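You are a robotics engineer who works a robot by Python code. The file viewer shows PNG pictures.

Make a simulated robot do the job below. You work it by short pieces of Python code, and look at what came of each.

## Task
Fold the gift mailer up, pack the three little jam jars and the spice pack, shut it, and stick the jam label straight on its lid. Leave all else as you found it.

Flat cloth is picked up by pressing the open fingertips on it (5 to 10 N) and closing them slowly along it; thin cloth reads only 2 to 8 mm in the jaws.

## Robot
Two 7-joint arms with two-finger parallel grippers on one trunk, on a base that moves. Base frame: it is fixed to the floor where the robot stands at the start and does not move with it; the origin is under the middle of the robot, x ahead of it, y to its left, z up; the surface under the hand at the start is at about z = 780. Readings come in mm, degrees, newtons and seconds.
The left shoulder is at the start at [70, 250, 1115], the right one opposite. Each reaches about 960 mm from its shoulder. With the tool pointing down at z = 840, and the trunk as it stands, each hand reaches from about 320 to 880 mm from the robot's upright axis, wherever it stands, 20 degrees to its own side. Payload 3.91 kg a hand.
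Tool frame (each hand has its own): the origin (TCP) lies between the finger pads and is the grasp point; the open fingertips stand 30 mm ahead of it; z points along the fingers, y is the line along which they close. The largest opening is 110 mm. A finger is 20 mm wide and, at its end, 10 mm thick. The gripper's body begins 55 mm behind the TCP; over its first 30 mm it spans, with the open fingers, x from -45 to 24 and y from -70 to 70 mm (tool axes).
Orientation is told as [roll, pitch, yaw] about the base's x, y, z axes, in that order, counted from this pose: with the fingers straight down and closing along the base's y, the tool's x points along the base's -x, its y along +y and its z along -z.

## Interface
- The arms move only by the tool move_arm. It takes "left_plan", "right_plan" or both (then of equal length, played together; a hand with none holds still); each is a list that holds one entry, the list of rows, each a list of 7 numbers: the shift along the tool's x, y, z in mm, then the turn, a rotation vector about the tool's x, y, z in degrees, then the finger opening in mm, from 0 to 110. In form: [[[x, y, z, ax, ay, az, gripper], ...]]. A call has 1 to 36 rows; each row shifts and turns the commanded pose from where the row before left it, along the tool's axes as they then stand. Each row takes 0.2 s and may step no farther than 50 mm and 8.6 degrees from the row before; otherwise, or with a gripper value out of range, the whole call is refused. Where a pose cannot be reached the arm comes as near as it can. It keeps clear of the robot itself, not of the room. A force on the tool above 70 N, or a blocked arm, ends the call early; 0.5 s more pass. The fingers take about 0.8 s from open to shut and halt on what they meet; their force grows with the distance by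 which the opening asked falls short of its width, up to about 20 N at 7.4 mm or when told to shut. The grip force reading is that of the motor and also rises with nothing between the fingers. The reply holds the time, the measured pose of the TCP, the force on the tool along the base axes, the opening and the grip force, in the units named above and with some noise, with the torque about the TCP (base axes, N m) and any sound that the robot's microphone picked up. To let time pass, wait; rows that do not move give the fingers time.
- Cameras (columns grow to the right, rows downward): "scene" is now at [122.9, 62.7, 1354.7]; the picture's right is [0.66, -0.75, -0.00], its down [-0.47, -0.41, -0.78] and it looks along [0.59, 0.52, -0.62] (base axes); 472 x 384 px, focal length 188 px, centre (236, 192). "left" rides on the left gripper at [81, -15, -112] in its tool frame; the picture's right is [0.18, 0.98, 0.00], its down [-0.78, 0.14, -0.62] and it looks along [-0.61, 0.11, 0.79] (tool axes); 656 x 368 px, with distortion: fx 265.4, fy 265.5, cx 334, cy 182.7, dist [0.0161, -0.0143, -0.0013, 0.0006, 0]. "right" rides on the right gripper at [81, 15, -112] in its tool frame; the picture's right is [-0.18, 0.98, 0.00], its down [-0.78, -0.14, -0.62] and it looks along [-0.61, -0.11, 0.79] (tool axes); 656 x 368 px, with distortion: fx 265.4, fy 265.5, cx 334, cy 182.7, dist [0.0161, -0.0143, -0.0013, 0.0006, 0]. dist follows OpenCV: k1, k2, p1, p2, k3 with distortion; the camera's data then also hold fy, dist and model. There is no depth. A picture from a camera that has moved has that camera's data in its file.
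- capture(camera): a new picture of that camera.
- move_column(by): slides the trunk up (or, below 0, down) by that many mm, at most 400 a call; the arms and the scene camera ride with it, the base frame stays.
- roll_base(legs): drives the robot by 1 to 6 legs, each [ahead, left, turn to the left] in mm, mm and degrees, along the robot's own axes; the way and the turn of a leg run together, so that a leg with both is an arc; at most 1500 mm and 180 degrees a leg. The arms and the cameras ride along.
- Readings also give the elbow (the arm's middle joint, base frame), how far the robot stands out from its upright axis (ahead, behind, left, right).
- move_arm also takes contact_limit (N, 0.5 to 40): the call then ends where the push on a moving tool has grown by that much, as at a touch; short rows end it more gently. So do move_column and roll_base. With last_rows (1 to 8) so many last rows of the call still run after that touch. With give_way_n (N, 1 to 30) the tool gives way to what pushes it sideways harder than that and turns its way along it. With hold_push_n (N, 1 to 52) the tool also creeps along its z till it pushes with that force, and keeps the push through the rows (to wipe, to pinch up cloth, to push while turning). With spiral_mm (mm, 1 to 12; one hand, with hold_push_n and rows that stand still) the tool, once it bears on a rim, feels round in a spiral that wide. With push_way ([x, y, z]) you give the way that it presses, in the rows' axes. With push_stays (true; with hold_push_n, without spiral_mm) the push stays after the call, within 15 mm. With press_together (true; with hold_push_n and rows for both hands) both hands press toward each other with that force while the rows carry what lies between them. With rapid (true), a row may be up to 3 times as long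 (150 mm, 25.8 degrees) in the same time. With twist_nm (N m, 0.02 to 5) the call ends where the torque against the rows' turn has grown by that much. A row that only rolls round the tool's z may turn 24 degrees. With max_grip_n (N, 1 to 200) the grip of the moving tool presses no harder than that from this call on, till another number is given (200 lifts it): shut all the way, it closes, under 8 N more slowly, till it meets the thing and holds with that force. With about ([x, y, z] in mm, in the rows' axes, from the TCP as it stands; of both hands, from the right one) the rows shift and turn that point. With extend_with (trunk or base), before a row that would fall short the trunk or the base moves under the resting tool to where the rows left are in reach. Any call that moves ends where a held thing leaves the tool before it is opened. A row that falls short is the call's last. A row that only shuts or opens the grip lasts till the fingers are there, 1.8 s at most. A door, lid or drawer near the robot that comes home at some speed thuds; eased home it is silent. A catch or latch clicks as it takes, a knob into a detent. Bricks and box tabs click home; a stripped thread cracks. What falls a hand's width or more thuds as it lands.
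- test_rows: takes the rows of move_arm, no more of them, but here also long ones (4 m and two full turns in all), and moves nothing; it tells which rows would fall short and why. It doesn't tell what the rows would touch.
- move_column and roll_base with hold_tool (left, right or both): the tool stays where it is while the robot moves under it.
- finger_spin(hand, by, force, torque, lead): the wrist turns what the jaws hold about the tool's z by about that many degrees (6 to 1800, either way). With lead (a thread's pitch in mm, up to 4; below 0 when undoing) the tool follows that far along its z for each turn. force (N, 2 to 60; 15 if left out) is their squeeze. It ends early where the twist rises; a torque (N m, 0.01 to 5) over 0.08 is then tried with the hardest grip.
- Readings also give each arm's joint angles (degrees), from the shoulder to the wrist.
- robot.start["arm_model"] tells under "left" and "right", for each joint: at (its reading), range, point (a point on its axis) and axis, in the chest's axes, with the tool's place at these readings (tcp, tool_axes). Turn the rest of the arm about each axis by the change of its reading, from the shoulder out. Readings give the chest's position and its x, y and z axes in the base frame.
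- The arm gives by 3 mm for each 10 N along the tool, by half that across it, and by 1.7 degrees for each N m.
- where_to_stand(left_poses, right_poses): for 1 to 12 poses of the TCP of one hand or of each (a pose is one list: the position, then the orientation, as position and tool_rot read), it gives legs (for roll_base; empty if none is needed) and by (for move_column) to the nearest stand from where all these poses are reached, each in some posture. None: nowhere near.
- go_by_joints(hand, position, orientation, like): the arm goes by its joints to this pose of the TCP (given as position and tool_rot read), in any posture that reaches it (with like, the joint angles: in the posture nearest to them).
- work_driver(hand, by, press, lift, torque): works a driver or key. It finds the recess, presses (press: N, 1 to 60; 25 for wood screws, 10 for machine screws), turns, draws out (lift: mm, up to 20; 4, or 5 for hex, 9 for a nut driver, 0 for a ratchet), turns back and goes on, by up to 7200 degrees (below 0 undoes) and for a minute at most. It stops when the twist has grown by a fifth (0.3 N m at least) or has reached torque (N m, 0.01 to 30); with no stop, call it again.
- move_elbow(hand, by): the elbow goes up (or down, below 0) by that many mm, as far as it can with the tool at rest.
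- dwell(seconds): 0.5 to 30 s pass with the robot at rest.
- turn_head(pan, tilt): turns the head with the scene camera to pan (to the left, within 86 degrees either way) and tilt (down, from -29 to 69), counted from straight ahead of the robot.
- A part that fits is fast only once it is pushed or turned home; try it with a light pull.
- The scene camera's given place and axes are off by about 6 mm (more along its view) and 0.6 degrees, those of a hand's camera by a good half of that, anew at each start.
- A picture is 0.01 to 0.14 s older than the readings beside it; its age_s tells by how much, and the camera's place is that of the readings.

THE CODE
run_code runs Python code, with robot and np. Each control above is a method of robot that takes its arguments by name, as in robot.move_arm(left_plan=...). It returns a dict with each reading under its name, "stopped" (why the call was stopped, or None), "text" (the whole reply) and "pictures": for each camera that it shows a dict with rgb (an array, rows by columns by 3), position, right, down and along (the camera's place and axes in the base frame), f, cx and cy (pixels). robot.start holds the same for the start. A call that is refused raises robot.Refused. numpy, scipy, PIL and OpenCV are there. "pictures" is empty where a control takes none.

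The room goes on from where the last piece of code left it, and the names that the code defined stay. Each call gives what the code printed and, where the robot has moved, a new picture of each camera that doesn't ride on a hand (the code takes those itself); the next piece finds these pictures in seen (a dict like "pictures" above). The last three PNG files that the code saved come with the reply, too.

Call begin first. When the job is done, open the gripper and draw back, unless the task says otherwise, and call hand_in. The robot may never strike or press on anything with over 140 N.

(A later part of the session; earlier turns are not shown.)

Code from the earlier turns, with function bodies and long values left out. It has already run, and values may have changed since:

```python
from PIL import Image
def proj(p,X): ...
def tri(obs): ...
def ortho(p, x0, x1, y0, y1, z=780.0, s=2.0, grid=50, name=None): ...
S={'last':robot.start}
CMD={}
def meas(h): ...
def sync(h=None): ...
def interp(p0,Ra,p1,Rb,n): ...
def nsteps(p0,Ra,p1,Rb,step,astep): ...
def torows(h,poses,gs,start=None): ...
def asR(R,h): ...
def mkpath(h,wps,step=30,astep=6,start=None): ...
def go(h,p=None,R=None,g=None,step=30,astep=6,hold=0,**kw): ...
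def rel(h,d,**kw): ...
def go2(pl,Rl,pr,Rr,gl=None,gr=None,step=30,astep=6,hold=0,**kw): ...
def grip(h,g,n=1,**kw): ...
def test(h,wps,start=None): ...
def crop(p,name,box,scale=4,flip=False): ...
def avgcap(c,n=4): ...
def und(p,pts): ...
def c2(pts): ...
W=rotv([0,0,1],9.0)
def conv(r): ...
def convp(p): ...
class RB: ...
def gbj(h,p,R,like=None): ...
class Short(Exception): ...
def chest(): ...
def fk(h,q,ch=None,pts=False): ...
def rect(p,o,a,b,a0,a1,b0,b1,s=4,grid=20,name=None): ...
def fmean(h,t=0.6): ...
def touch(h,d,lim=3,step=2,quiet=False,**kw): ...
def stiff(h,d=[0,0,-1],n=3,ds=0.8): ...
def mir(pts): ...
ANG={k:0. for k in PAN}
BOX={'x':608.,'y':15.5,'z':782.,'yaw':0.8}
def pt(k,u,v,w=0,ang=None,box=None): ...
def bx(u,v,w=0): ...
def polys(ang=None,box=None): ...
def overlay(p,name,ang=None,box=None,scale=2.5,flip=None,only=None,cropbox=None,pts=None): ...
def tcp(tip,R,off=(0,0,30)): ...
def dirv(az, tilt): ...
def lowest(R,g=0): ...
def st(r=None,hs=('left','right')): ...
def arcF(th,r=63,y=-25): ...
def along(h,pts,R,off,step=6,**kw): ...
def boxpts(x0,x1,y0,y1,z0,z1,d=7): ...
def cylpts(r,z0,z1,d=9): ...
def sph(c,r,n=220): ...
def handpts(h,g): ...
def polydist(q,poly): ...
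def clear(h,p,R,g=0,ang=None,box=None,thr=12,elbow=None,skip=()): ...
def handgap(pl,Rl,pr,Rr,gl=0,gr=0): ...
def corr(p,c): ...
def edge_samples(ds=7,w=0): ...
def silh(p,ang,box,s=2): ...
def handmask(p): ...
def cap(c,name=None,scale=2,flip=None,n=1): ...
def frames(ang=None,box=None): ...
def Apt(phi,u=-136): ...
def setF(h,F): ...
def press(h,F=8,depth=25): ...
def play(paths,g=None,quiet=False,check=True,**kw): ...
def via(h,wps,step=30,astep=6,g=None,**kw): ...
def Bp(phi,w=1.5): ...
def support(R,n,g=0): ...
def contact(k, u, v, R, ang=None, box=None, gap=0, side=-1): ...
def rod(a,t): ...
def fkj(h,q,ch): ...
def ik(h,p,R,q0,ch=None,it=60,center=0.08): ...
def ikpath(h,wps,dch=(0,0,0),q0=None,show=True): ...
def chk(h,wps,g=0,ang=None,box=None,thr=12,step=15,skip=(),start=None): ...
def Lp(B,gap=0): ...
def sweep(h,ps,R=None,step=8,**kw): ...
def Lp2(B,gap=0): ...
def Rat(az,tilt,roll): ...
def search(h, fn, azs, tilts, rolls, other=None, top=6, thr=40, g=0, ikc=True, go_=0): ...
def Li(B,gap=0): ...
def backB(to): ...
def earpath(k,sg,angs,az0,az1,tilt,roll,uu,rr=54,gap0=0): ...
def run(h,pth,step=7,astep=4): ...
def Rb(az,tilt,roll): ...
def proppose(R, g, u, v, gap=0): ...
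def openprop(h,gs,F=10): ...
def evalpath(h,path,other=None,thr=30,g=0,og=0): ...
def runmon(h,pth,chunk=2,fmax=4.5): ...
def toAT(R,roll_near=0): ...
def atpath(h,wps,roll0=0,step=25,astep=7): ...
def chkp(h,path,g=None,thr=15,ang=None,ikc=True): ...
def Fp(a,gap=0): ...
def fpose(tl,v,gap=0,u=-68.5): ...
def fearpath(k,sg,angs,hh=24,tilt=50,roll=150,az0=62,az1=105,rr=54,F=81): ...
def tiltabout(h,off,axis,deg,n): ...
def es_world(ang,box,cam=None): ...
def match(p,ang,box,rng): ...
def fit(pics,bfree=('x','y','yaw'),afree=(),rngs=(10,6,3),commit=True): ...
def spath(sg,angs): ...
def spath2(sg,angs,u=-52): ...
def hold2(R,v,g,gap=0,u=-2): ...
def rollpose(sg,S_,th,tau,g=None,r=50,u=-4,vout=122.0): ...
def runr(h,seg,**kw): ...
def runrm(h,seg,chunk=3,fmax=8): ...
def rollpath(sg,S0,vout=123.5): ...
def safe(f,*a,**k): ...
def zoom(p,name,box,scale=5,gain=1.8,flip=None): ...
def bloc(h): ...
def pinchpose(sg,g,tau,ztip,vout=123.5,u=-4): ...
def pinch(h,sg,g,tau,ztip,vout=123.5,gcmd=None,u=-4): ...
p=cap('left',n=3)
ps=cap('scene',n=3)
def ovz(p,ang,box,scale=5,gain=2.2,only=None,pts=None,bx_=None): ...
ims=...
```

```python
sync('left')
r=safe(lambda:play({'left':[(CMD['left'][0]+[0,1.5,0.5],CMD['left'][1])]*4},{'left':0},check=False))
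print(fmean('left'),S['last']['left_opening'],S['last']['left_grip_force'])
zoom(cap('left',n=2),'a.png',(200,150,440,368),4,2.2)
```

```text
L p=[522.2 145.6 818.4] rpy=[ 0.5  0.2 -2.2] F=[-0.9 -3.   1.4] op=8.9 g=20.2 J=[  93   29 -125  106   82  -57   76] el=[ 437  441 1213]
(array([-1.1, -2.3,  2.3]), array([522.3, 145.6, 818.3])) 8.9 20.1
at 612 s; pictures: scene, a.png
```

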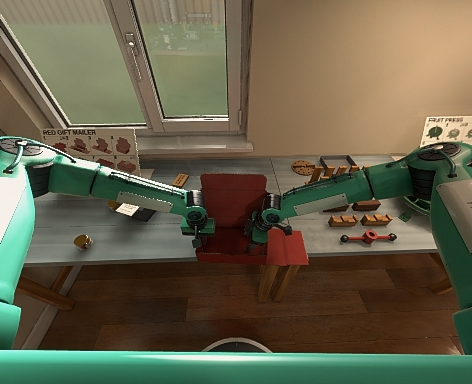

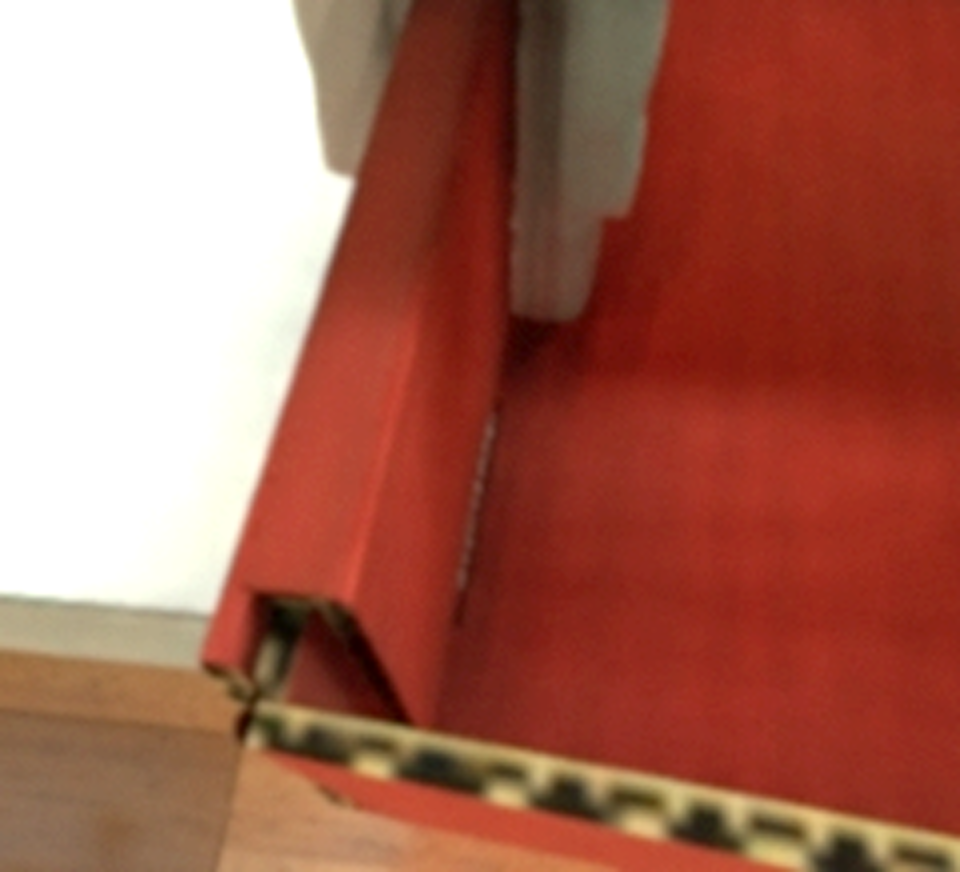

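```python
def step(h,d,g,n=3):
    r=safe(lambda:play({h:[(CMD[h][0]+np.array(d,float),CMD[h][1])]*n},{h:g},check=False,quiet=True))
    f=fmean(h,0.5)[0];print(d,g,'F',f,'op',S['last'][h+'_opening'],'gf',S['last'][h+'_grip_force'],bloc(h))
step('left',[0,0,-2],0)
step('left',[0,0,-1],7)
im1=zoom(cap('left',n=2),None,(230,200,400,368),4.5,2.2)
step('left',[0,0,0],10.5)
im2=zoom(cap('left',n=2),None,(230,200,400,368),4.5,2.2);Image.fromarray(np.hstack([im1,im2])).save('a.png')
```

```text
[0, 0, -2] 0 F [ 0.7 -2.5  6.3] op 9.0 gf 19.7 [ -4.9 121.6  36.8]
  >> ['heard: click, click']
[0, 0, -1] 7 F [ 0.6 -0.2  6.6] op 9.6 gf 7.3 [ -3.8 122.6  35.9]
  >> ['heard: click, click']
[0, 0, 0] 10.5 F [ 1.   2.2 -0.8] op 11.0 gf 1.8 [ -4.  122.1  35.8]
at 617 s; pictures: scene, a.png
```

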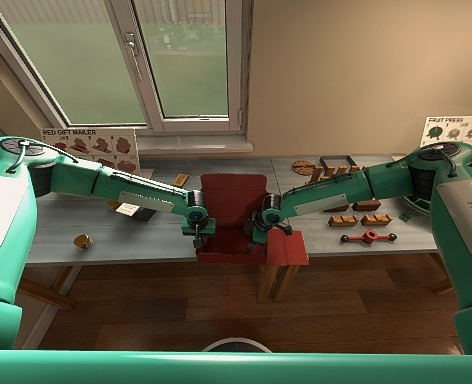

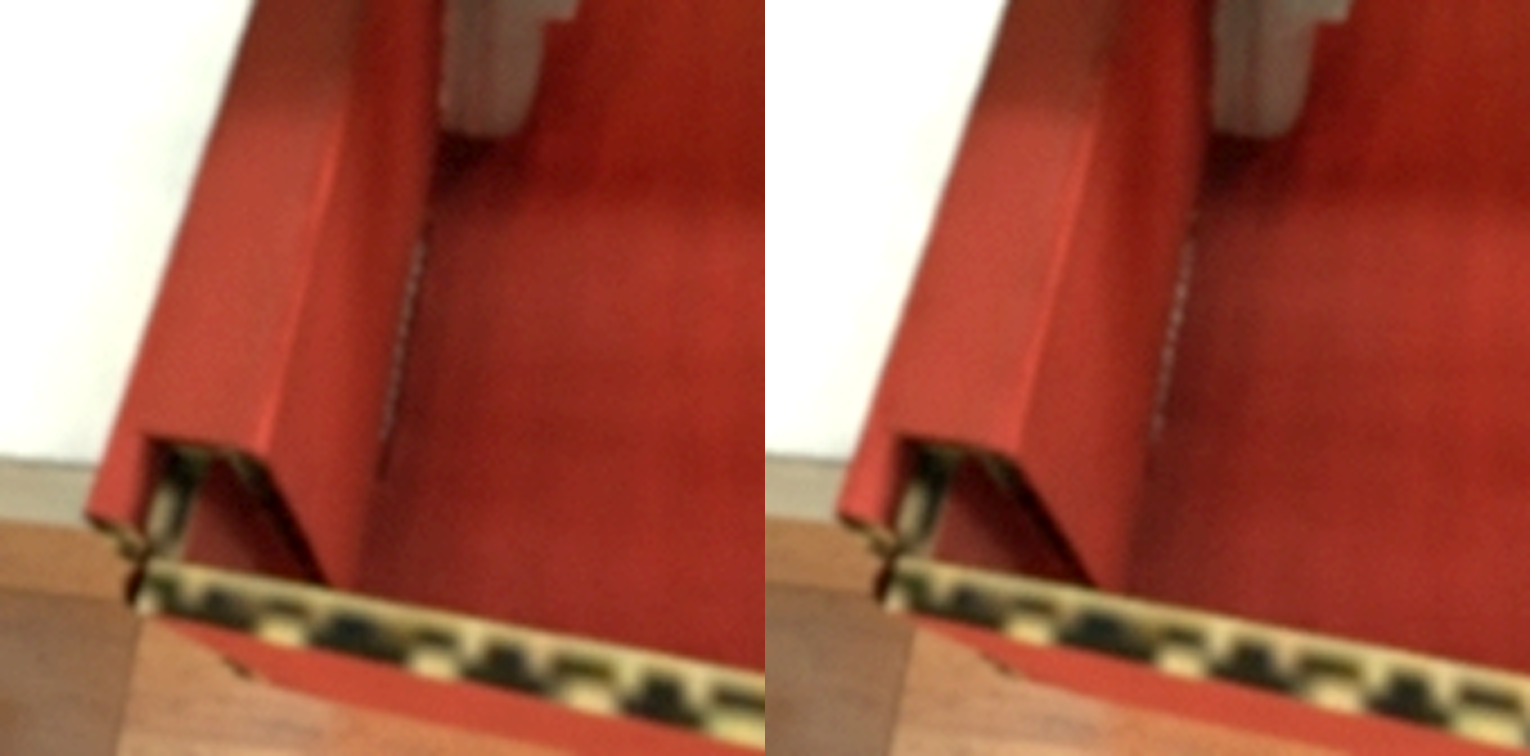

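```python
step('left',[0,0,0],15)
step('left',[0,-1,0],22)
im1=zoom(cap('left',n=2),None,(230,200,400,368),4.5,2.2)
step('left',[0,0,0],34)
im2=zoom(cap('left',n=2),None,(230,200,400,368),4.5,2.2);Image.fromarray(np.hstack([im1,im2])).save('a.png')
```

```text
[0, 0, 0] 15 F [ 0.   0.2 -0.3] op 14.5 gf 0.0 [ -4.1 120.4  36.7]
[0, -1, 0] 22 F [0.1 0.3 0.3] op 22.2 gf 0.1 [ -3.4 120.   33.7]
[0, 0, 0] 34 F [-0.4 -0.   0.1] op 33.9 gf 0.0 [ -3.7 120.2  34. ]
at 621 s; pictures: scene, a.png
```

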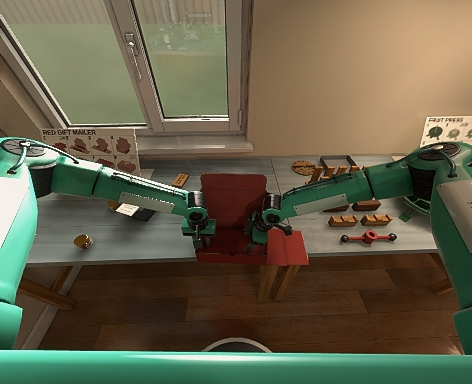

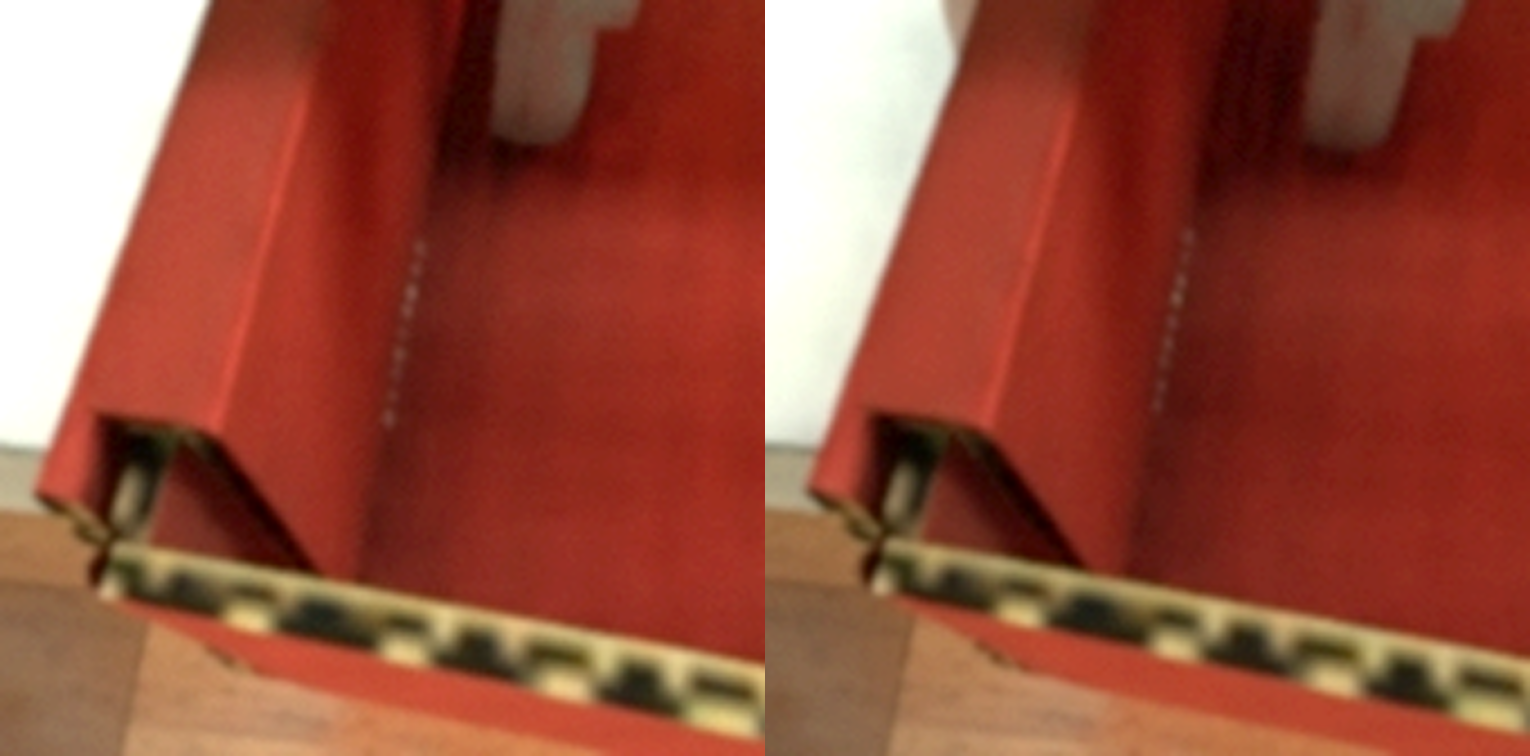

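```python
rel('left',[0,0,95],step=15,quiet=True);go('left',CMD['left'][0]+[-40,130,40],quiet=True)
rel('right',[0,0,6],step=3,quiet=True);rel('right',[0,0,30],quiet=True)
go('right',bx(-3,40,75),Rb(90,15,0),g=80,step=15,quiet=True,hold=1)
ANG.update(SL=90,PL=88,IL=90)
p=cap('right',n=4);ps=cap('scene',n=3);fit([ps],afree=('B',))
zoom(p,'a.png',(180,110,480,300),5,2.5)
Image.fromarray(ovz(p,None,(180,110,480,300),5,2.5,only=['base','IL'],pts=[bx(u,v,1.5) for u in(-56,-25,25,56) for v in(112.5,117)])).save('b.png')
```

```text
fit n [317] med 0.46 {'x': 524.7, 'y': 31.4, 'yaw': -2.5} {'B': (89.4, 3)}
at 629 s; pictures: scene, a.png, b.png
```

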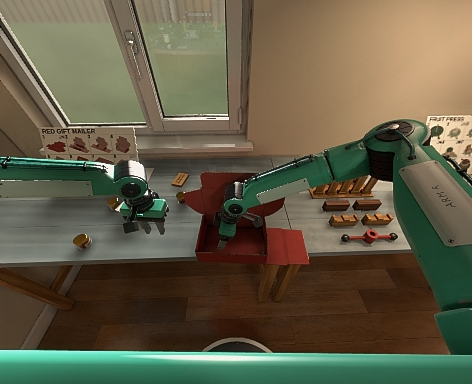

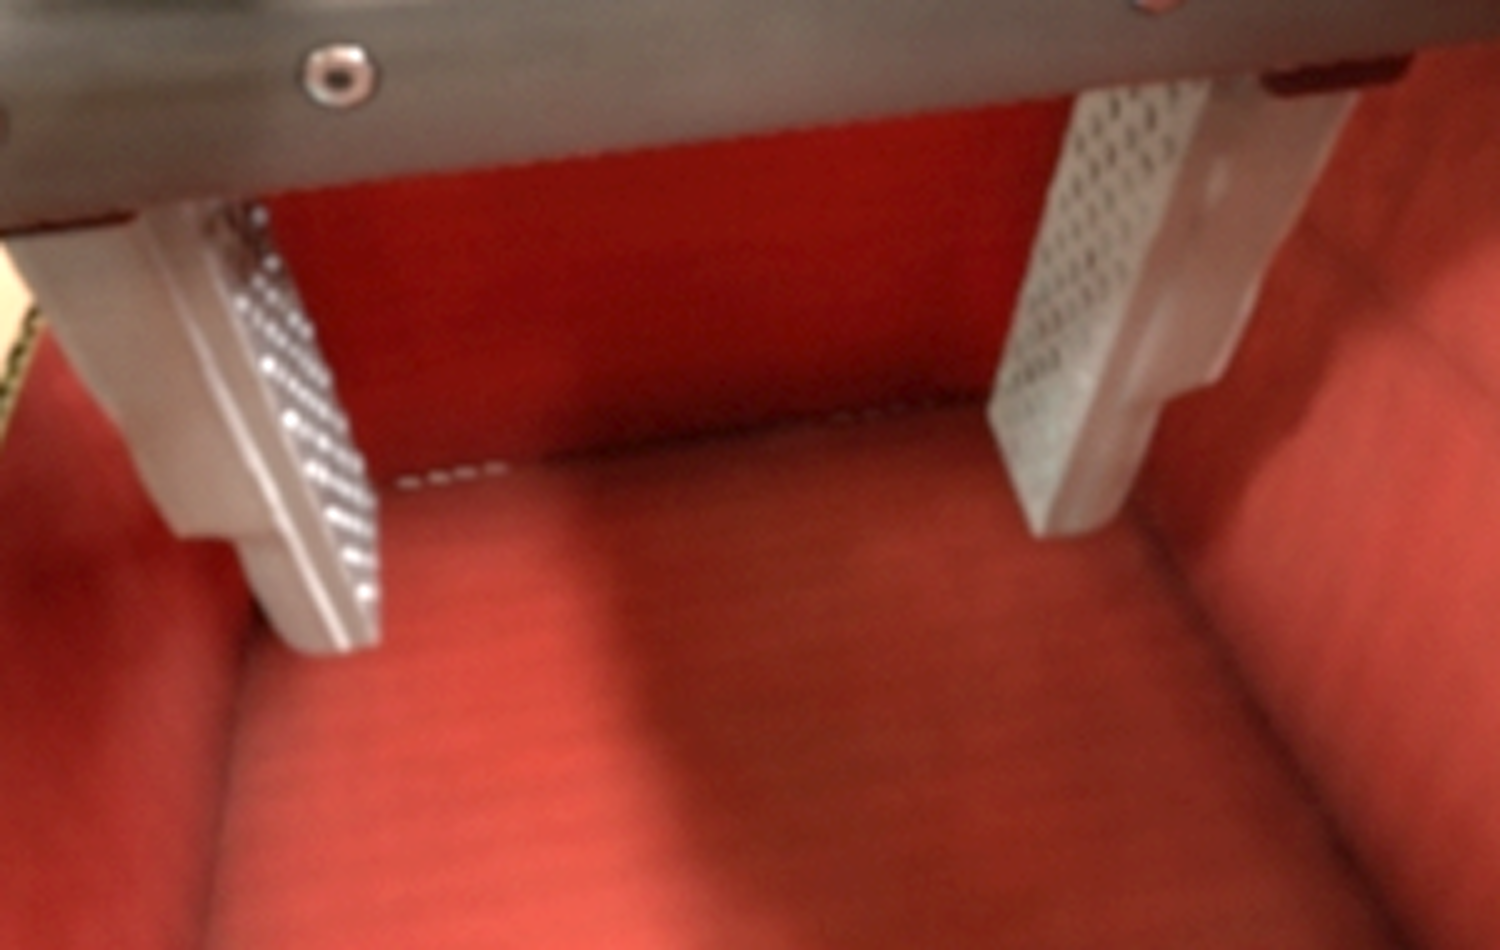

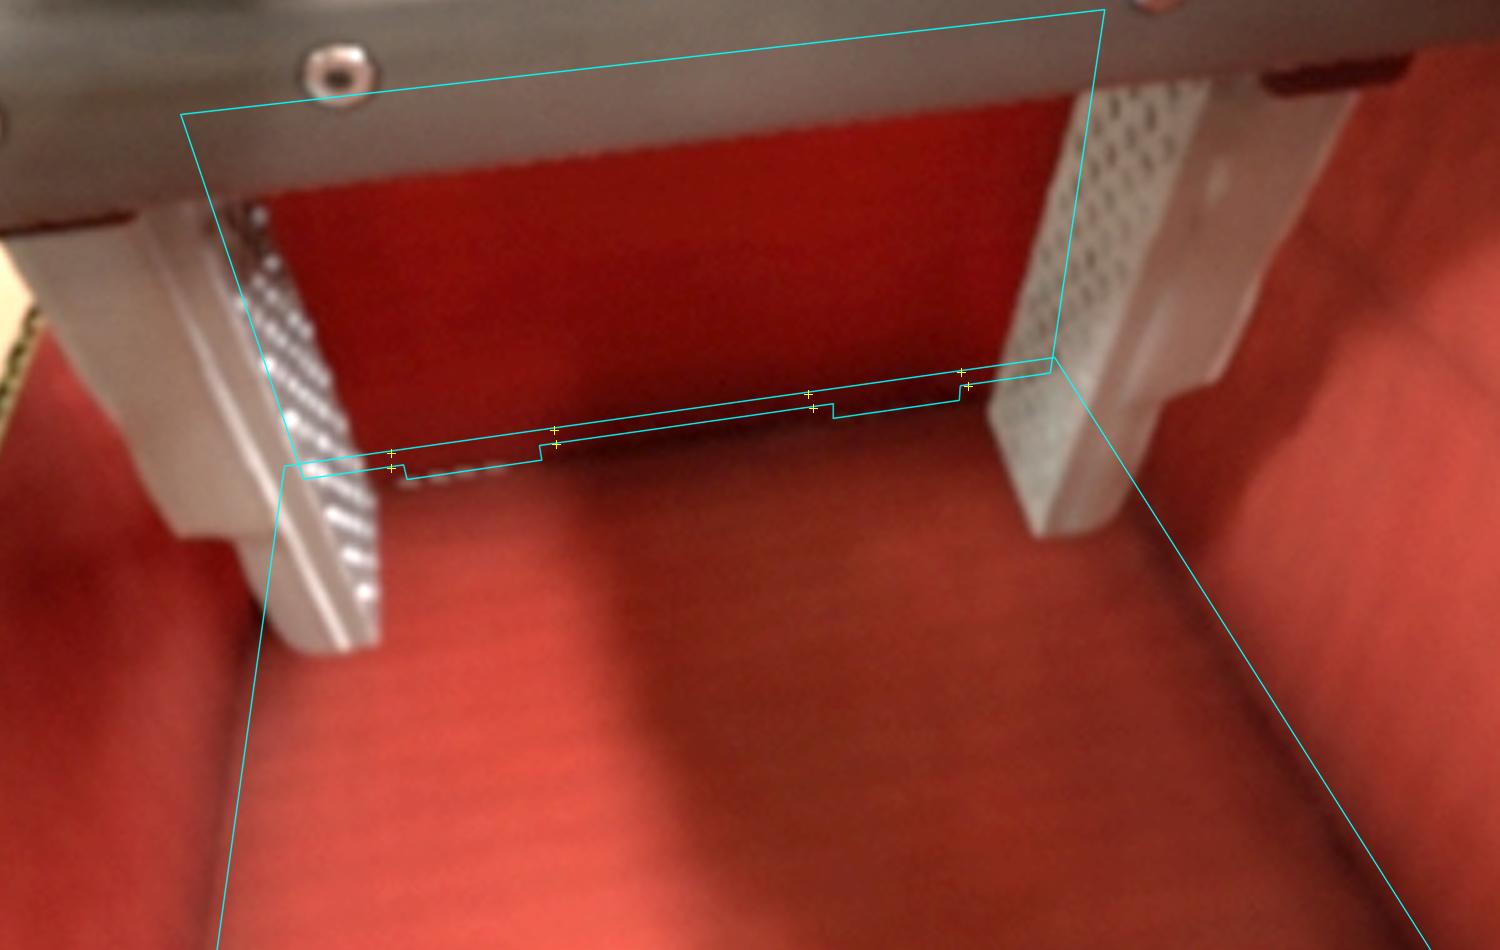

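```python
go('right',bx(-15,-90,150),Rb(90,10,0),g=60,step=15,quiet=True)
Rv=Rb(0,1e-3,0)
go('left',bx(-10,107,125),Rv,g=0,step=20,quiet=True);go('left',bx(-4,106,116),step=10,quiet=True)
p,f,_=touch('left',[0,0,-15],lim=2.5,step=1.5);print('top z',bloc('left')[2]-30)
for i in range(4): step('left',[0,0,-1.2],0,n=2)
zoom(cap('left',n=2),'a.png',(230,200,400,368),4.5,2.2)
rel('left',[0,0,20],quiet=True)
```

```text
STOPPED: stopped in row 8 (left hand): the force on the tool changed by as much as was asked; the c
touch left [526.7 135.4 888.4] F [-0.  -0.4  0.5] hit
top z 76.89999999999998
[0, 0, -1.2] 0 F [-0.1 -0.3  3.7] op 0.0 gf 16.2 [ -4.4 103.  105.6]
[0, 0, -1.2] 0 F [-0.5  0.1  4.5] op 0.0 gf 15.6 [ -4.4 103.  105.4]
[0, 0, -1.2] 0 F [-0.7  0.   6.2] op 0.0 gf 15.8 [ -3.1 103.6 104.5]
[0, 0, -1.2] 0 F [-0.9 -1.5  7.1] op 0.0 gf 15.9 [ -2.2 102.1 105.4]
at 642 s; pictures: scene, a.png
```

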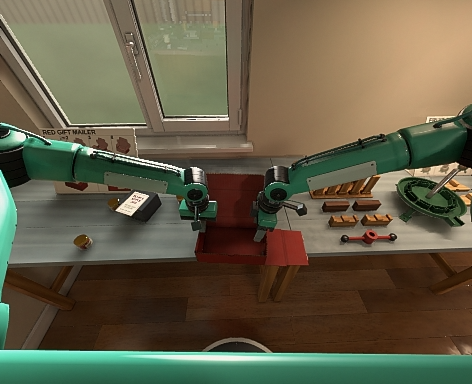

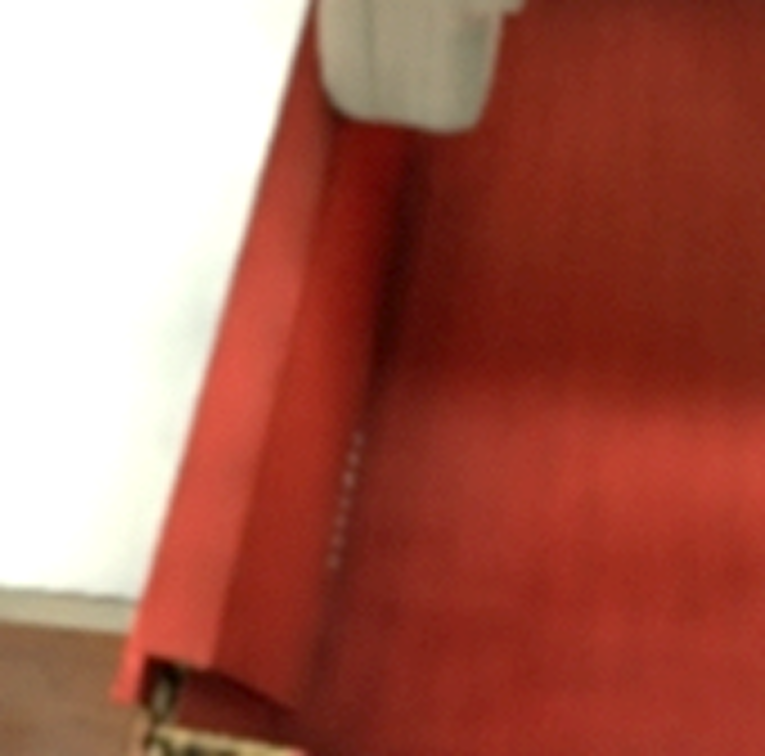

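```python
pr_=atpath('right',[([430,-190,900],(40,35,0)),(contact('SR',-105,-182,Rb(8,54,0),gap=28),(8+BOX['yaw'],54,0))],0);chkp('right',pr_,g=0)
play({'right':pr_},{'right':0})
RHl=Rb(-90,18,0)
pl_=mkpath('left',[(bx(-15,60,140),Rb(-45,10,0)),(hold2(RHl,22,60,95,u=0),RHl),(hold2(RHl,22,60,8,u=2),RHl)],15,6);chkp('left',pl_,g=60,thr=20)
play({'left':pl_},{'left':60});press('left',F=20)
pics=[cap('right'),cap('scene',n=3)];fit(pics,afree=('B',));overlay(pics[1],'c.png',scale=5,cropbox=(140,150,340,300));overlay(pics[0],'a.png',scale=1.5)
```

```text
chk right {'hand': 121, 'f+/SR': 12, 'f-/SR': 10, 'f-/PR': 13, 'f-/IR': 14}
   ik worst 0.0 end [  34   48 -101  129  -29  -81   98] [ 239 -523  968] min elbow z 968
R p=[ 385.  -149.   761.9] rpy=[  0.2 -53.9   5.6] F=[-0.2  0.  -0.1] op=0.0 g=15.3 J=[  45   45 -113  128  -27  -84  105] el=[ 282 -511  991]
chk left {'f+/SL': 19, 'f+/PL': 19, 'hand': 195, 'body/lid': 13, 'body/T': 13, 'wrist/T': 13, 'wrist/lid': 14, 'wrist/DL': 18, 'f+/base': 8, 'f+/table': 11, 'f-/base': 8, 'f-/table': 11, 'body/B': 19}
   ik worst 0.0 end [  75   32 -102  103   79  -57  -20] [ 417  456 1115] min elbow z 1115
L p=[527.8  62.6 823.3] rpy=[ -0.1 -17.9 -92.3] F=[-0.1 -0.6  0.9] op=60.3 g=0.0 J=[  87   29 -118  104   86  -45  -18] el=[ 438  434 1178]
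STOPPED: stopped in row 6 (left hand): the force on the tool changed by as much as was asked; the c
surface z 782.4
hold left F [ 0.6  2.8 18. ] p [528.   62.7 813.7]
fit n [25, 263] med 0.36 {'x': 523.9, 'y': 30.7, 'yaw': -2.8} {'B': (89.0, 6)}
at 655 s; pictures: scene, c.png, a.png
```

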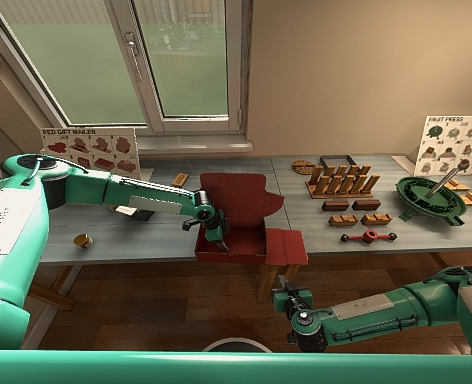

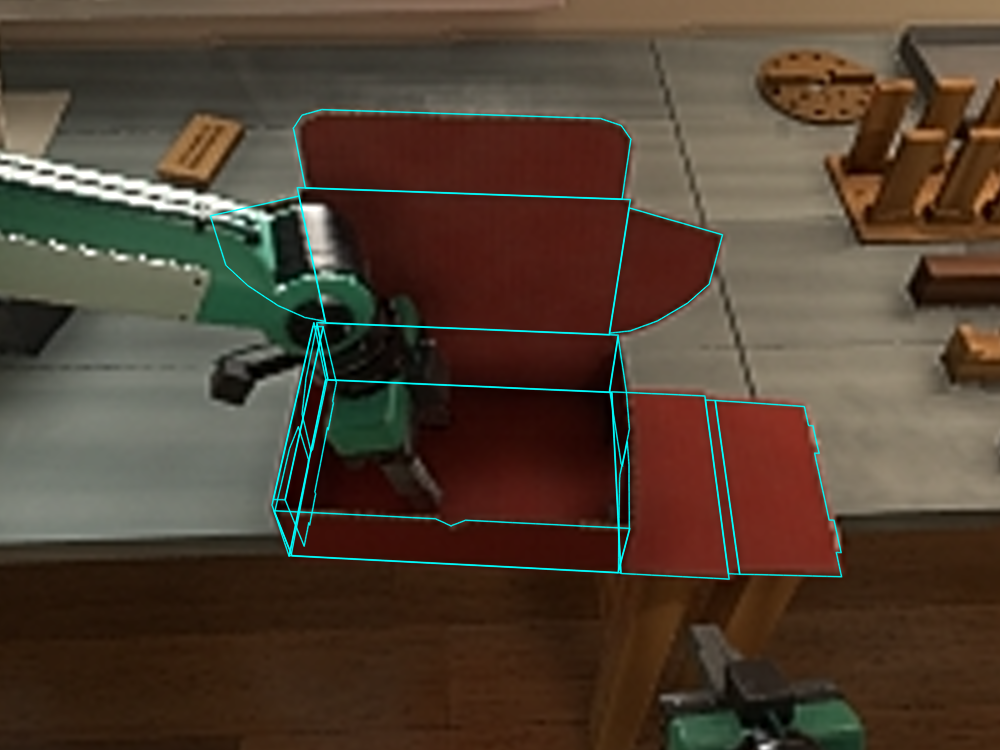

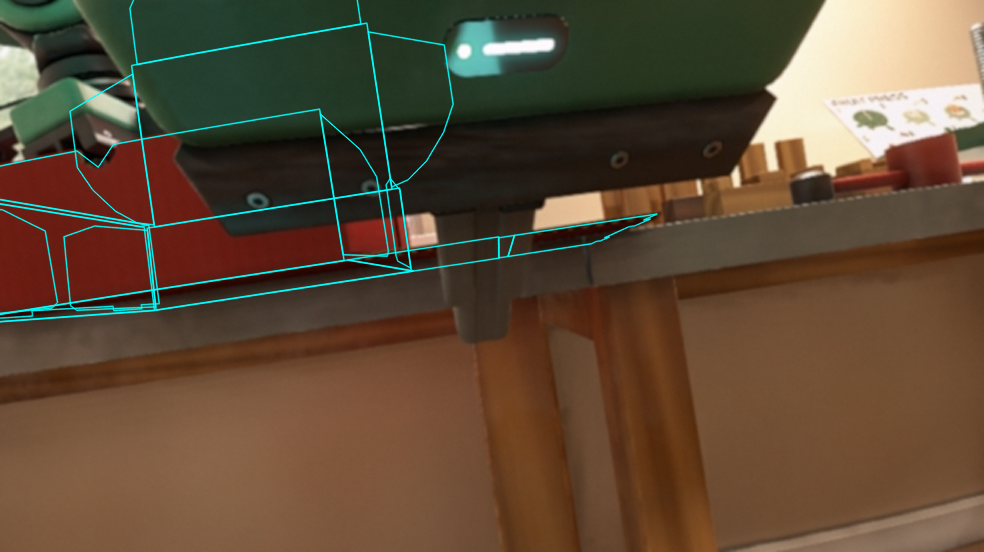

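```python
def spath3(sg,angs):
    k='SL' if sg>0 else 'SR';out=[]
    for a in angs:
        R=Rb(-sg*np.interp(a,[0,15,50,85],[10,15,48,55]),np.interp(a,[0,30,70],[68,66,54]),0)
        out.append((contact(k,np.interp(a,[-10,10,50],[-60,-58,-52]),sg*181,R,{k:a}),R,{k:a}))
    return out
pth=spath3(-1,np.arange(-15,85.1,5));print(evalpath('right',pth,meas('left'),thr=12,og=60))
via('right',[(pth[0][0]+[-35,0,-6],pth[0][1]),(pth[0][0]+[0,0,-6],None)],step=10)
n=runmon('right',pth[:12],chunk=4,fmax=7);print(fmean('left'))
ANG['SR']=44
pics=[cap('scene',n=3)];fit(pics,afree=('SR',));overlay(pics[0],'c.png',scale=5,cropbox=(140,150,340,300))
```

```text
{'f+/SR': -1, 'f-/SR': -1, 'f-/PR': -1, 'f-/IR': -1, 'hand': 146, 'f+/PR': -1, 'f+/IR': 2, 'body/IR': 11, 'f+/FER': 7}
R p=[ 425.6 -145.6  758.6] rpy=[  0.5 -68.2   7. ] F=[ 0.1 -0.3  0. ] op=0.0 g=15.9 J=[  45   44 -114  121  -41  -82  111] el=[ 287 -502  983]
{'SR': np.float64(0.0)} [-1.2  0.9 -1.3] 2.0
{'SR': np.float64(20.0)} [-0.1  0.7 -3.3] 3.3
{'SR': np.float64(40.0)} [-1.   0.1 -2.8] 3.0
(array([ 1.1,  1.9, 17.6]), array([528.9,  61.1, 814.5]))
fit n [258] med 0.42 {'x': 525.4, 'y': 30.9, 'yaw': -2.4} {'SR': (39.7, 14)}
at 663 s; pictures: scene, c.png
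```

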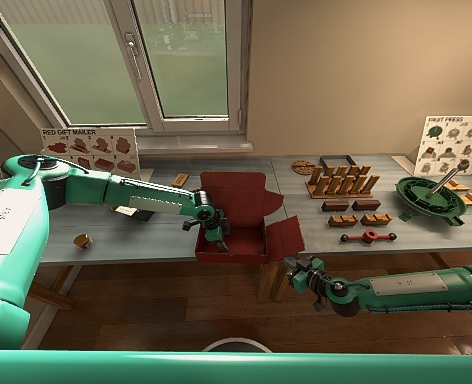

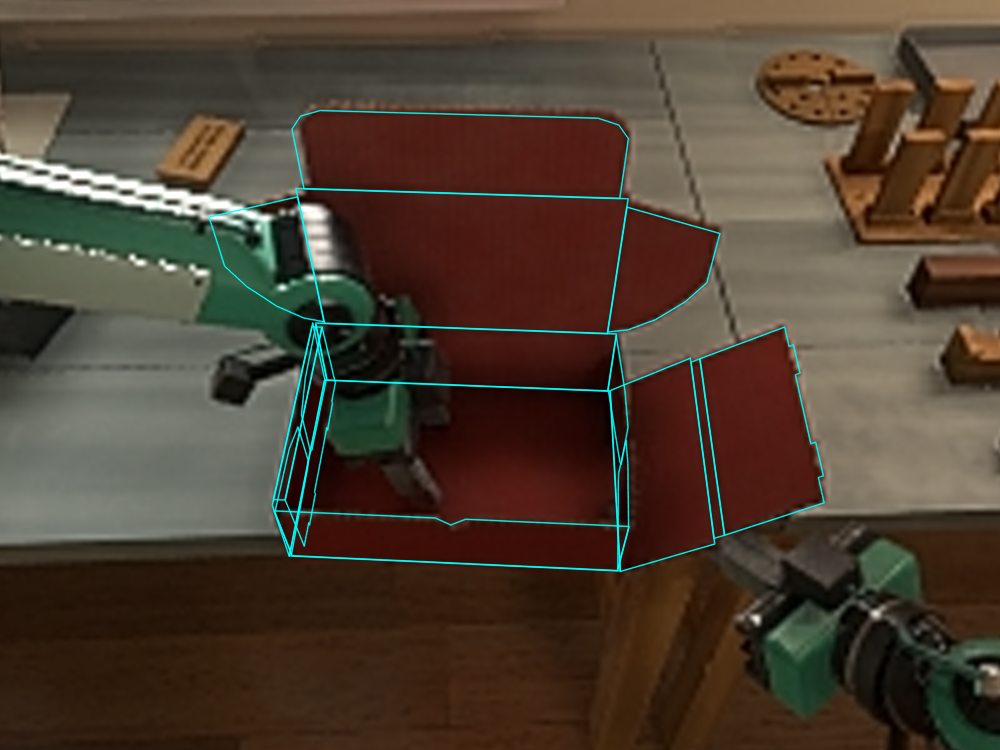

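```python
pth=spath3(-1,np.arange(45,85.1,5));n=runmon('right',pth,chunk=3,fmax=7)
run('right',spath3(-1,np.arange(80,38,-5)));go('right',CMD['right'][0]+[-60,-25,0],quiet=True,step=15)
ANG['SR']=53
pics=[cap('right'),cap('scene',n=3)];fit(pics,afree=('SR','B'));overlay(pics[1],'c.png',scale=5,cropbox=(140,150,340,300))
rp=rollpath(-1,ANG['SR'],vout=123.0)
print(min(handgap(*meas('left'),p,R,60,g) for p,R,g,a in rp))
p0,R0_,g0,_=rp[0]
pr_=atpath('right',[(p0+[-110,-10,10],(75,48,70)),(p0+[-60,-8,-3],toAT(R0_,90)),(p0+[0,-5,-3],None)],0);chkp('right',pr_,g=60);play({'right':pr_},{'right':g0})
```

```text
{'SR': np.float64(55.0)} [-0.7 -0.7 -2.5] 2.7
{'SR': np.float64(70.0)} [-1.2 -1.1 -1.5] 2.2
{'SR': np.float64(85.0)} [-0.1 -1.  -1.6] 1.9
fit n [190, 262] med 0.44 {'x': 523.2, 'y': 29.9, 'yaw': -2.1} {'SR': (51.7, 47), 'B': (87.4, 11)}
67
chk right {'hand': 213}
   ik worst 675.0 end [  95   62 -132  106  -24   33  169] [ 283 -589 1206] min elbow z 1105
R p=[ 508.5 -238.   860. ] rpy=[52.3 -0.2 -1.8] F=[0.7 0.1 0.4] op=61.5 g=0.1 J=[ 29  62 -48 105 111 -56  18] el=[ 193 -582 1034]
at 679 s; pictures: scene, c.png
```

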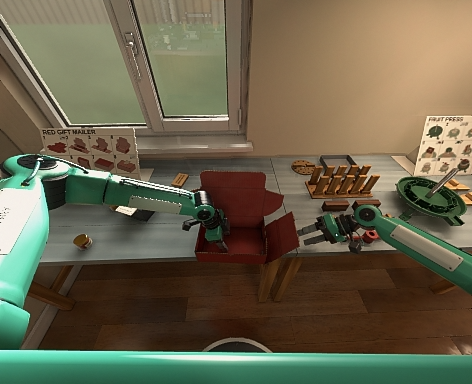

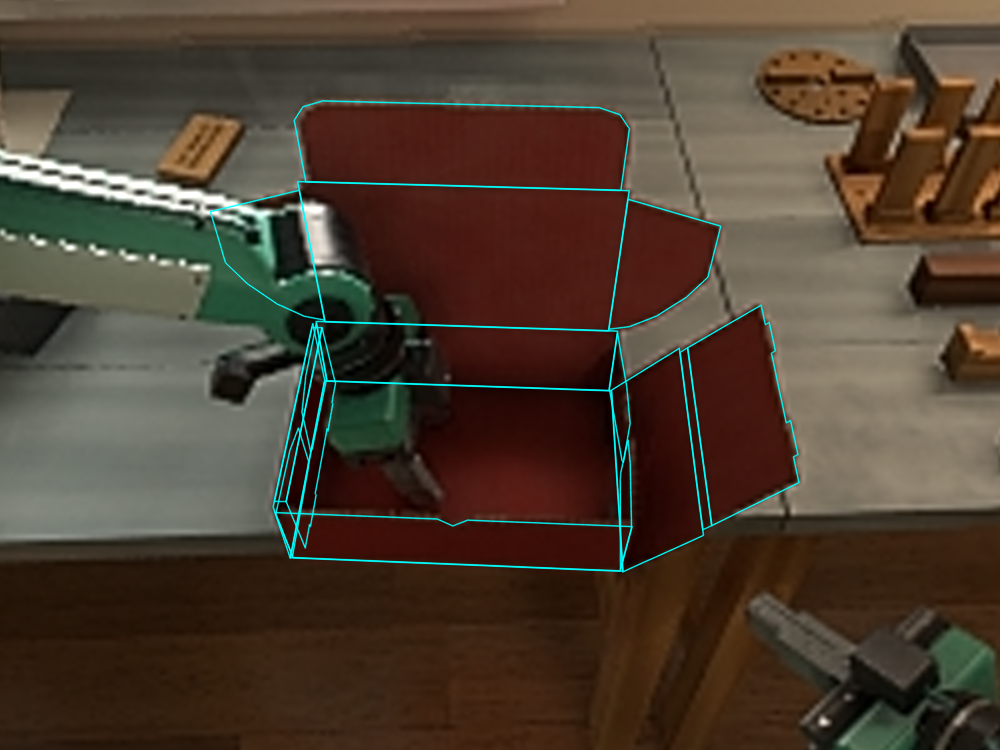

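```python
n=runrm('right',rp[:21],chunk=4,fmax=8)
overlay(cap('right'),'a.png',rp[n-1][3],scale=2)
```

```text
{'SR': 65, 'PR': 7, 'IR': 5} [-0.2 -0.4 -0.5] 0.6 op 61.4 gf 0.2 other [ 0.7  2.  17.4]
{'SR': 90, 'PR': 12, 'IR': 8} [-0.2 -1.3 -0.4] 1.4 op 61.0 gf 0.0 other [ 0.5  2.2 17.4]
{'SR': 90, 'PR': 28, 'IR': 20} [-1.2 -2.4  0.4] 2.7 op 61.1 gf 0.1 other [ 0.9  1.1 17.3]
{'SR': 90, 'PR': 44, 'IR': 32} [ 0.9 -0.4  2.1] 2.3 op 61.5 gf 0.0 other [ 0.4  1.1 17.1]
{'SR': 90, 'PR': 59, 'IR': 43} [-0.8  0.5  1.4] 1.7 op 61.7 gf 0.5 other [ 0.3  1.1 17.4]
{'SR': 90, 'PR': 63, 'IR': 45} [1.2 0.4 1.7] 2.1 op 61.7 gf 0.7 other [ 0.6  1.  17.7]
at 690 s; pictures: scene, a.png
```

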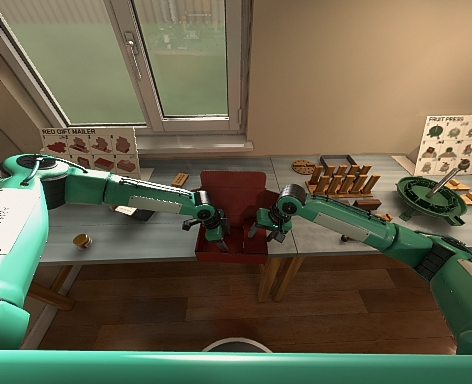

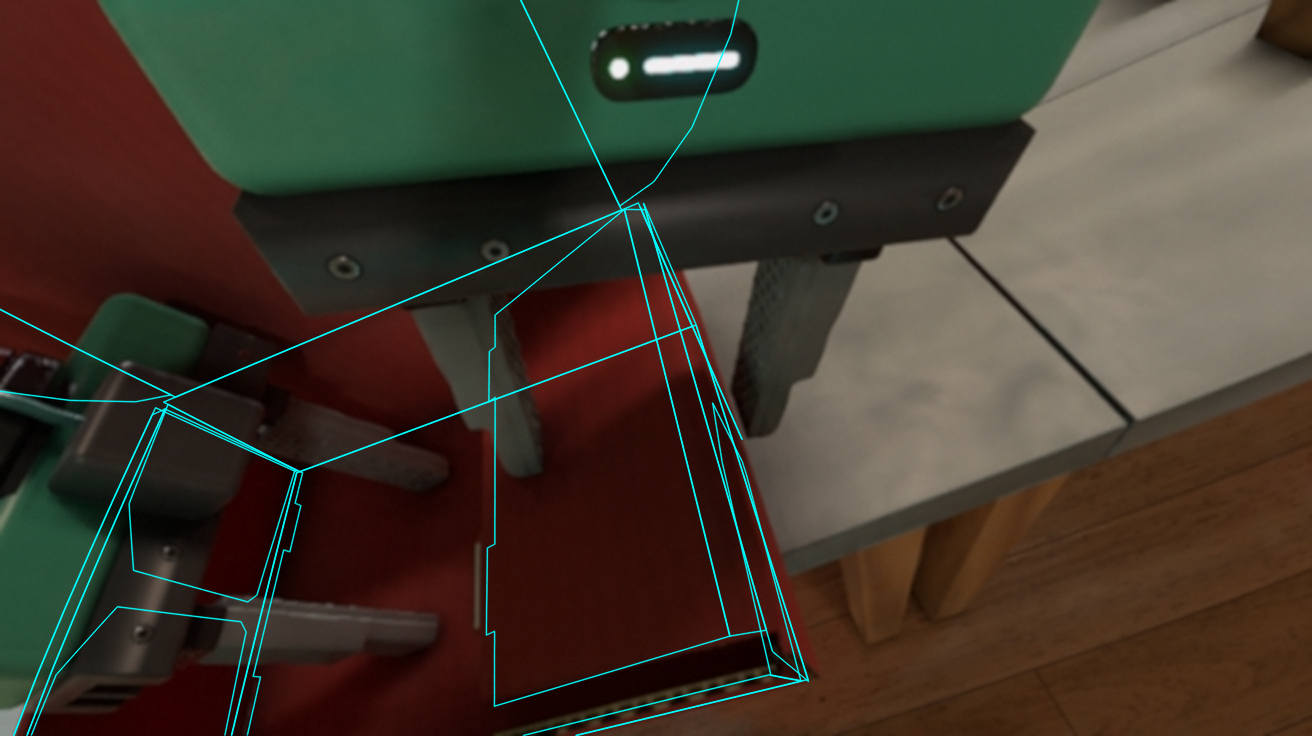

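```python
for i in range(21,28):
    safe(runr,'right',rp[i:i+1]);f=fmean('right',0.5)[0];print(i,round(rp[i][2]),f,S['last']['right_opening'],S['last']['right_grip_force'],W.T@np.array(S['last']['left_mean force']))
setF('left',16)
pinch('right',-1,37,3,22,vout=122.5)
pinch('right',-1,37,0,9,vout=122.5)
for g in(31,26,21): pinch('right',-1,g,0,8.5,vout=122.0,gcmd=g-2)
zoom(cap('right',n=2),'a.png',(220,150,460,368),4,2.2)
```

```text
21 56 [-0.2  0.4  1.6] 56.8 0.2 [ 0.4  0.9 16.6]
22 56 [-0.9  0.2  1.8] 56.8 0.4 [ 0.8  1.1 16.9]
23 52 [-1.1 -0.8  2. ] 55.4 0.0 [ 1.   1.2 17.3]
24 52 [0.1 0.9 1.5] 54.6 0.6 [ 0.5  0.9 17.4]
25 45 [ 0.5 -0.5  2.6] 48.9 1.0 [ 0.7  0.9 17.4]
26 41 [ 0.2 -0.1  2.7] 41.5 1.4 [ 0.8  0.6 17.4]
27 37 [-0.8 -0.3  2.9] 37.1 1.8 [ 1.   0.6 17.3]
hold left F [ 0.9  1.  17.1] p [528.9  61.  814.5]
g 37 37 tau 3 z 22 F [-0.2 -2.2  3.6] op 37.6 gf 2.8 [  -5.9 -105.7   54.7]
g 37 37 tau 0 z 9 F [-0.9 -3.2  3.8] op 37.7 gf 2.1 [  -5.6 -104.2   40.6]
g 31 29 tau 0 z 8.5 F [-1.2 -4.7  4.8] op 31.6 gf 7.7 [  -6.3 -105.5   38.7]
g 26 24 tau 0 z 8.5 F [-1.5 -2.5  5.1] op 29.3 gf 11.9 [  -5.4 -108.3   39.5]
g 21 19 tau 0 z 8.5 F [-1.  -0.3  5. ] op 25.5 gf 17.7 [  -5.3 -109.7   40.5]
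at 706 s; pictures: scene, a.png
```

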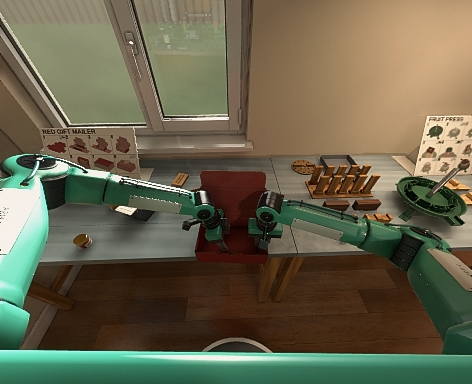

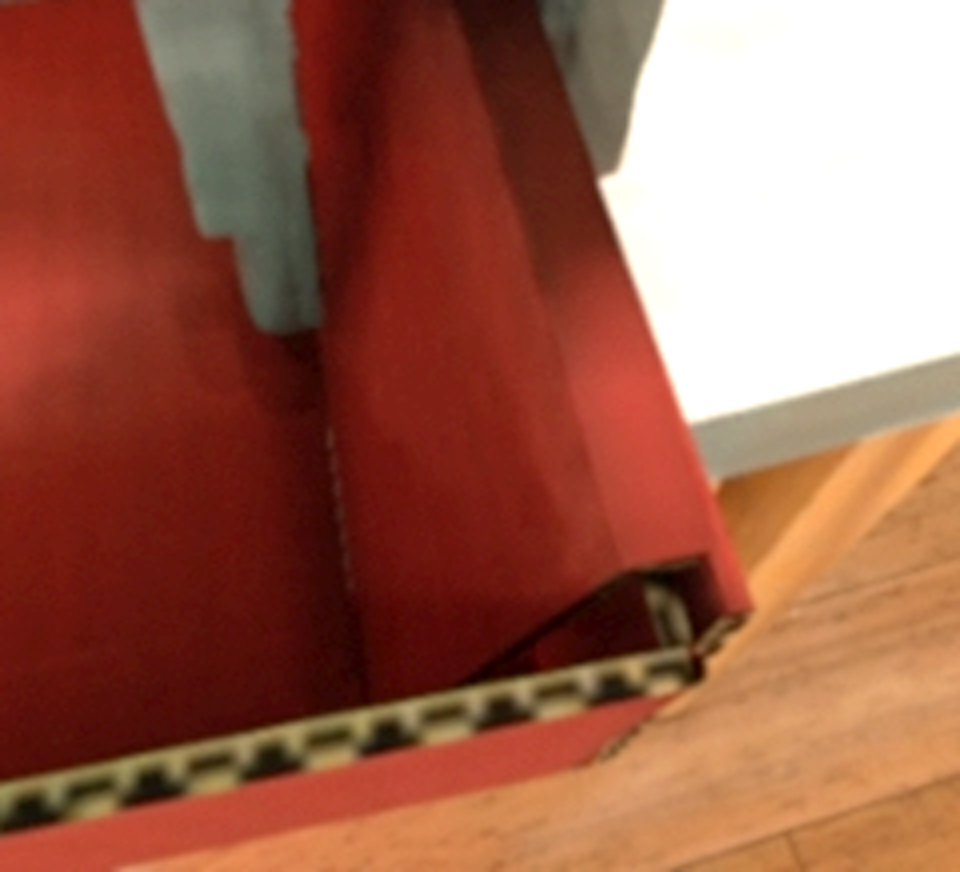

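```python
def ratchet(h,sg,vout=122.0,n=4):
    for i in range(n):
        op=S['last'][h+'_opening']
        if op<12: break
        pinch(h,sg,op+4,0,9.5,vout=vout,gcmd=op+4.5)
        pinch(h,sg,max(op-5,12),1.0,11.5,vout=vout,gcmd=max(0,op-12))
ratchet('right',-1,n=3)
zoom(cap('right',n=2),'a.png',(220,150,460,368),4,2.2)
```

```text
g 29.5 30.0 tau 0 z 9.5 F [-0.2 -2.9 -1.7] op 30.3 gf 1.5 [  -5.3 -107.7   38.7]
g 20.5 13.5 tau 1.0 z 11.5 F [ 0.3 -2.2  0.1] op 19.8 gf 17.3 [  -5.6 -112.1   40.8]
g 23.8 24.3 tau 0 z 9.5 F [ 0.3 -2.6  1.2] op 25.1 gf 1.0 [  -5.9 -109.    39.2]
g 14.8 7.800000000000001 tau 1.0 z 11.5 F [ 1.9 -1.6 -0.1] op 15.5 gf 13.9 [  -5.  -114.3   39.2]
g 19.5 20.0 tau 0 z 9.5 F [-0.7 -2.5 -0.3] op 20.9 gf 1.0 [  -6.5 -111.4   39.7]
g 12 3.5 tau 1.0 z 11.5 F [ 0.2 -2.7  0.1] op 9.7 gf 14.0 [  -5.1 -117.2   39.3]
at 714 s; pictures: scene, a.png
```

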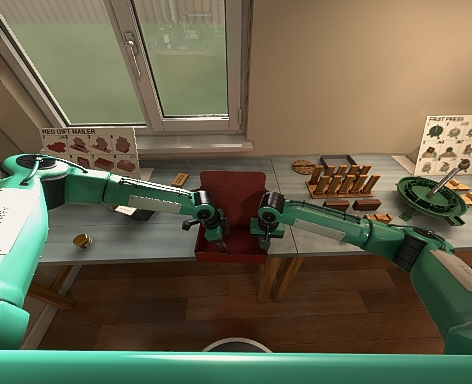

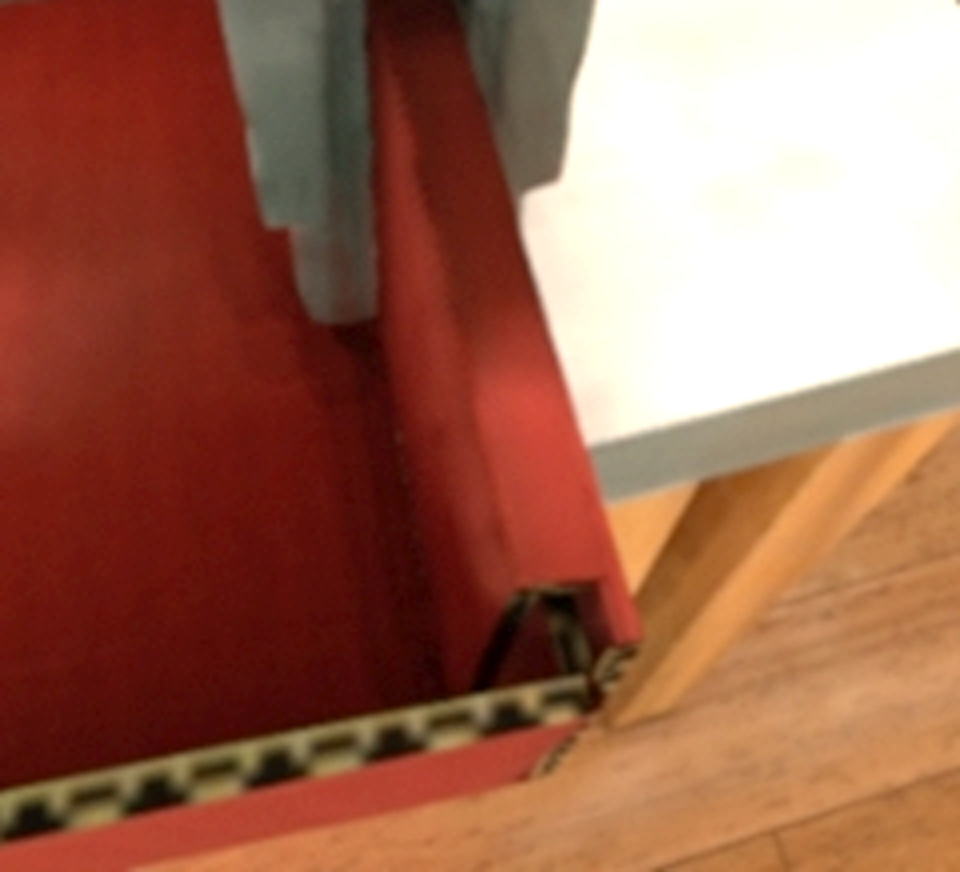

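```python
p,R=pinchpose(-1,11,0,10,122.0);safe(lambda:play({'right':[(p,R)]*3},{'right':0},check=False,quiet=True))
step('right',[0,0,-1.5],0)
step('right',[0,0,-1.5],0)
step('right',[0,0,-1],7)
step('right',[0,0,0],10.5)
zoom(cap('right',n=2),'a.png',(220,150,460,368),4,2.2)
```

```text
[0, 0, -1.5] 0 F [-0.5 -4.6  0.2] op 9.7 gf 14.3 [  -4.9 -117.    39.3]
[0, 0, -1.5] 0 F [-0.6 -4.8  4.6] op 9.3 gf 13.6 [  -5.  -117.3   39.3]
  >> ['heard: click, click']
[0, 0, -1] 7 F [-0.5 -4.   5.4] op 9.4 gf 7.1 [  -4.9 -117.    39.2]
  >> ['heard: click, click']
[0, 0, 0] 10.5 F [ 0.1 -0.8 -0.1] op 10.6 gf 0.3 [  -4.6 -116.8   39. ]
at 722 s; pictures: scene, a.png
```

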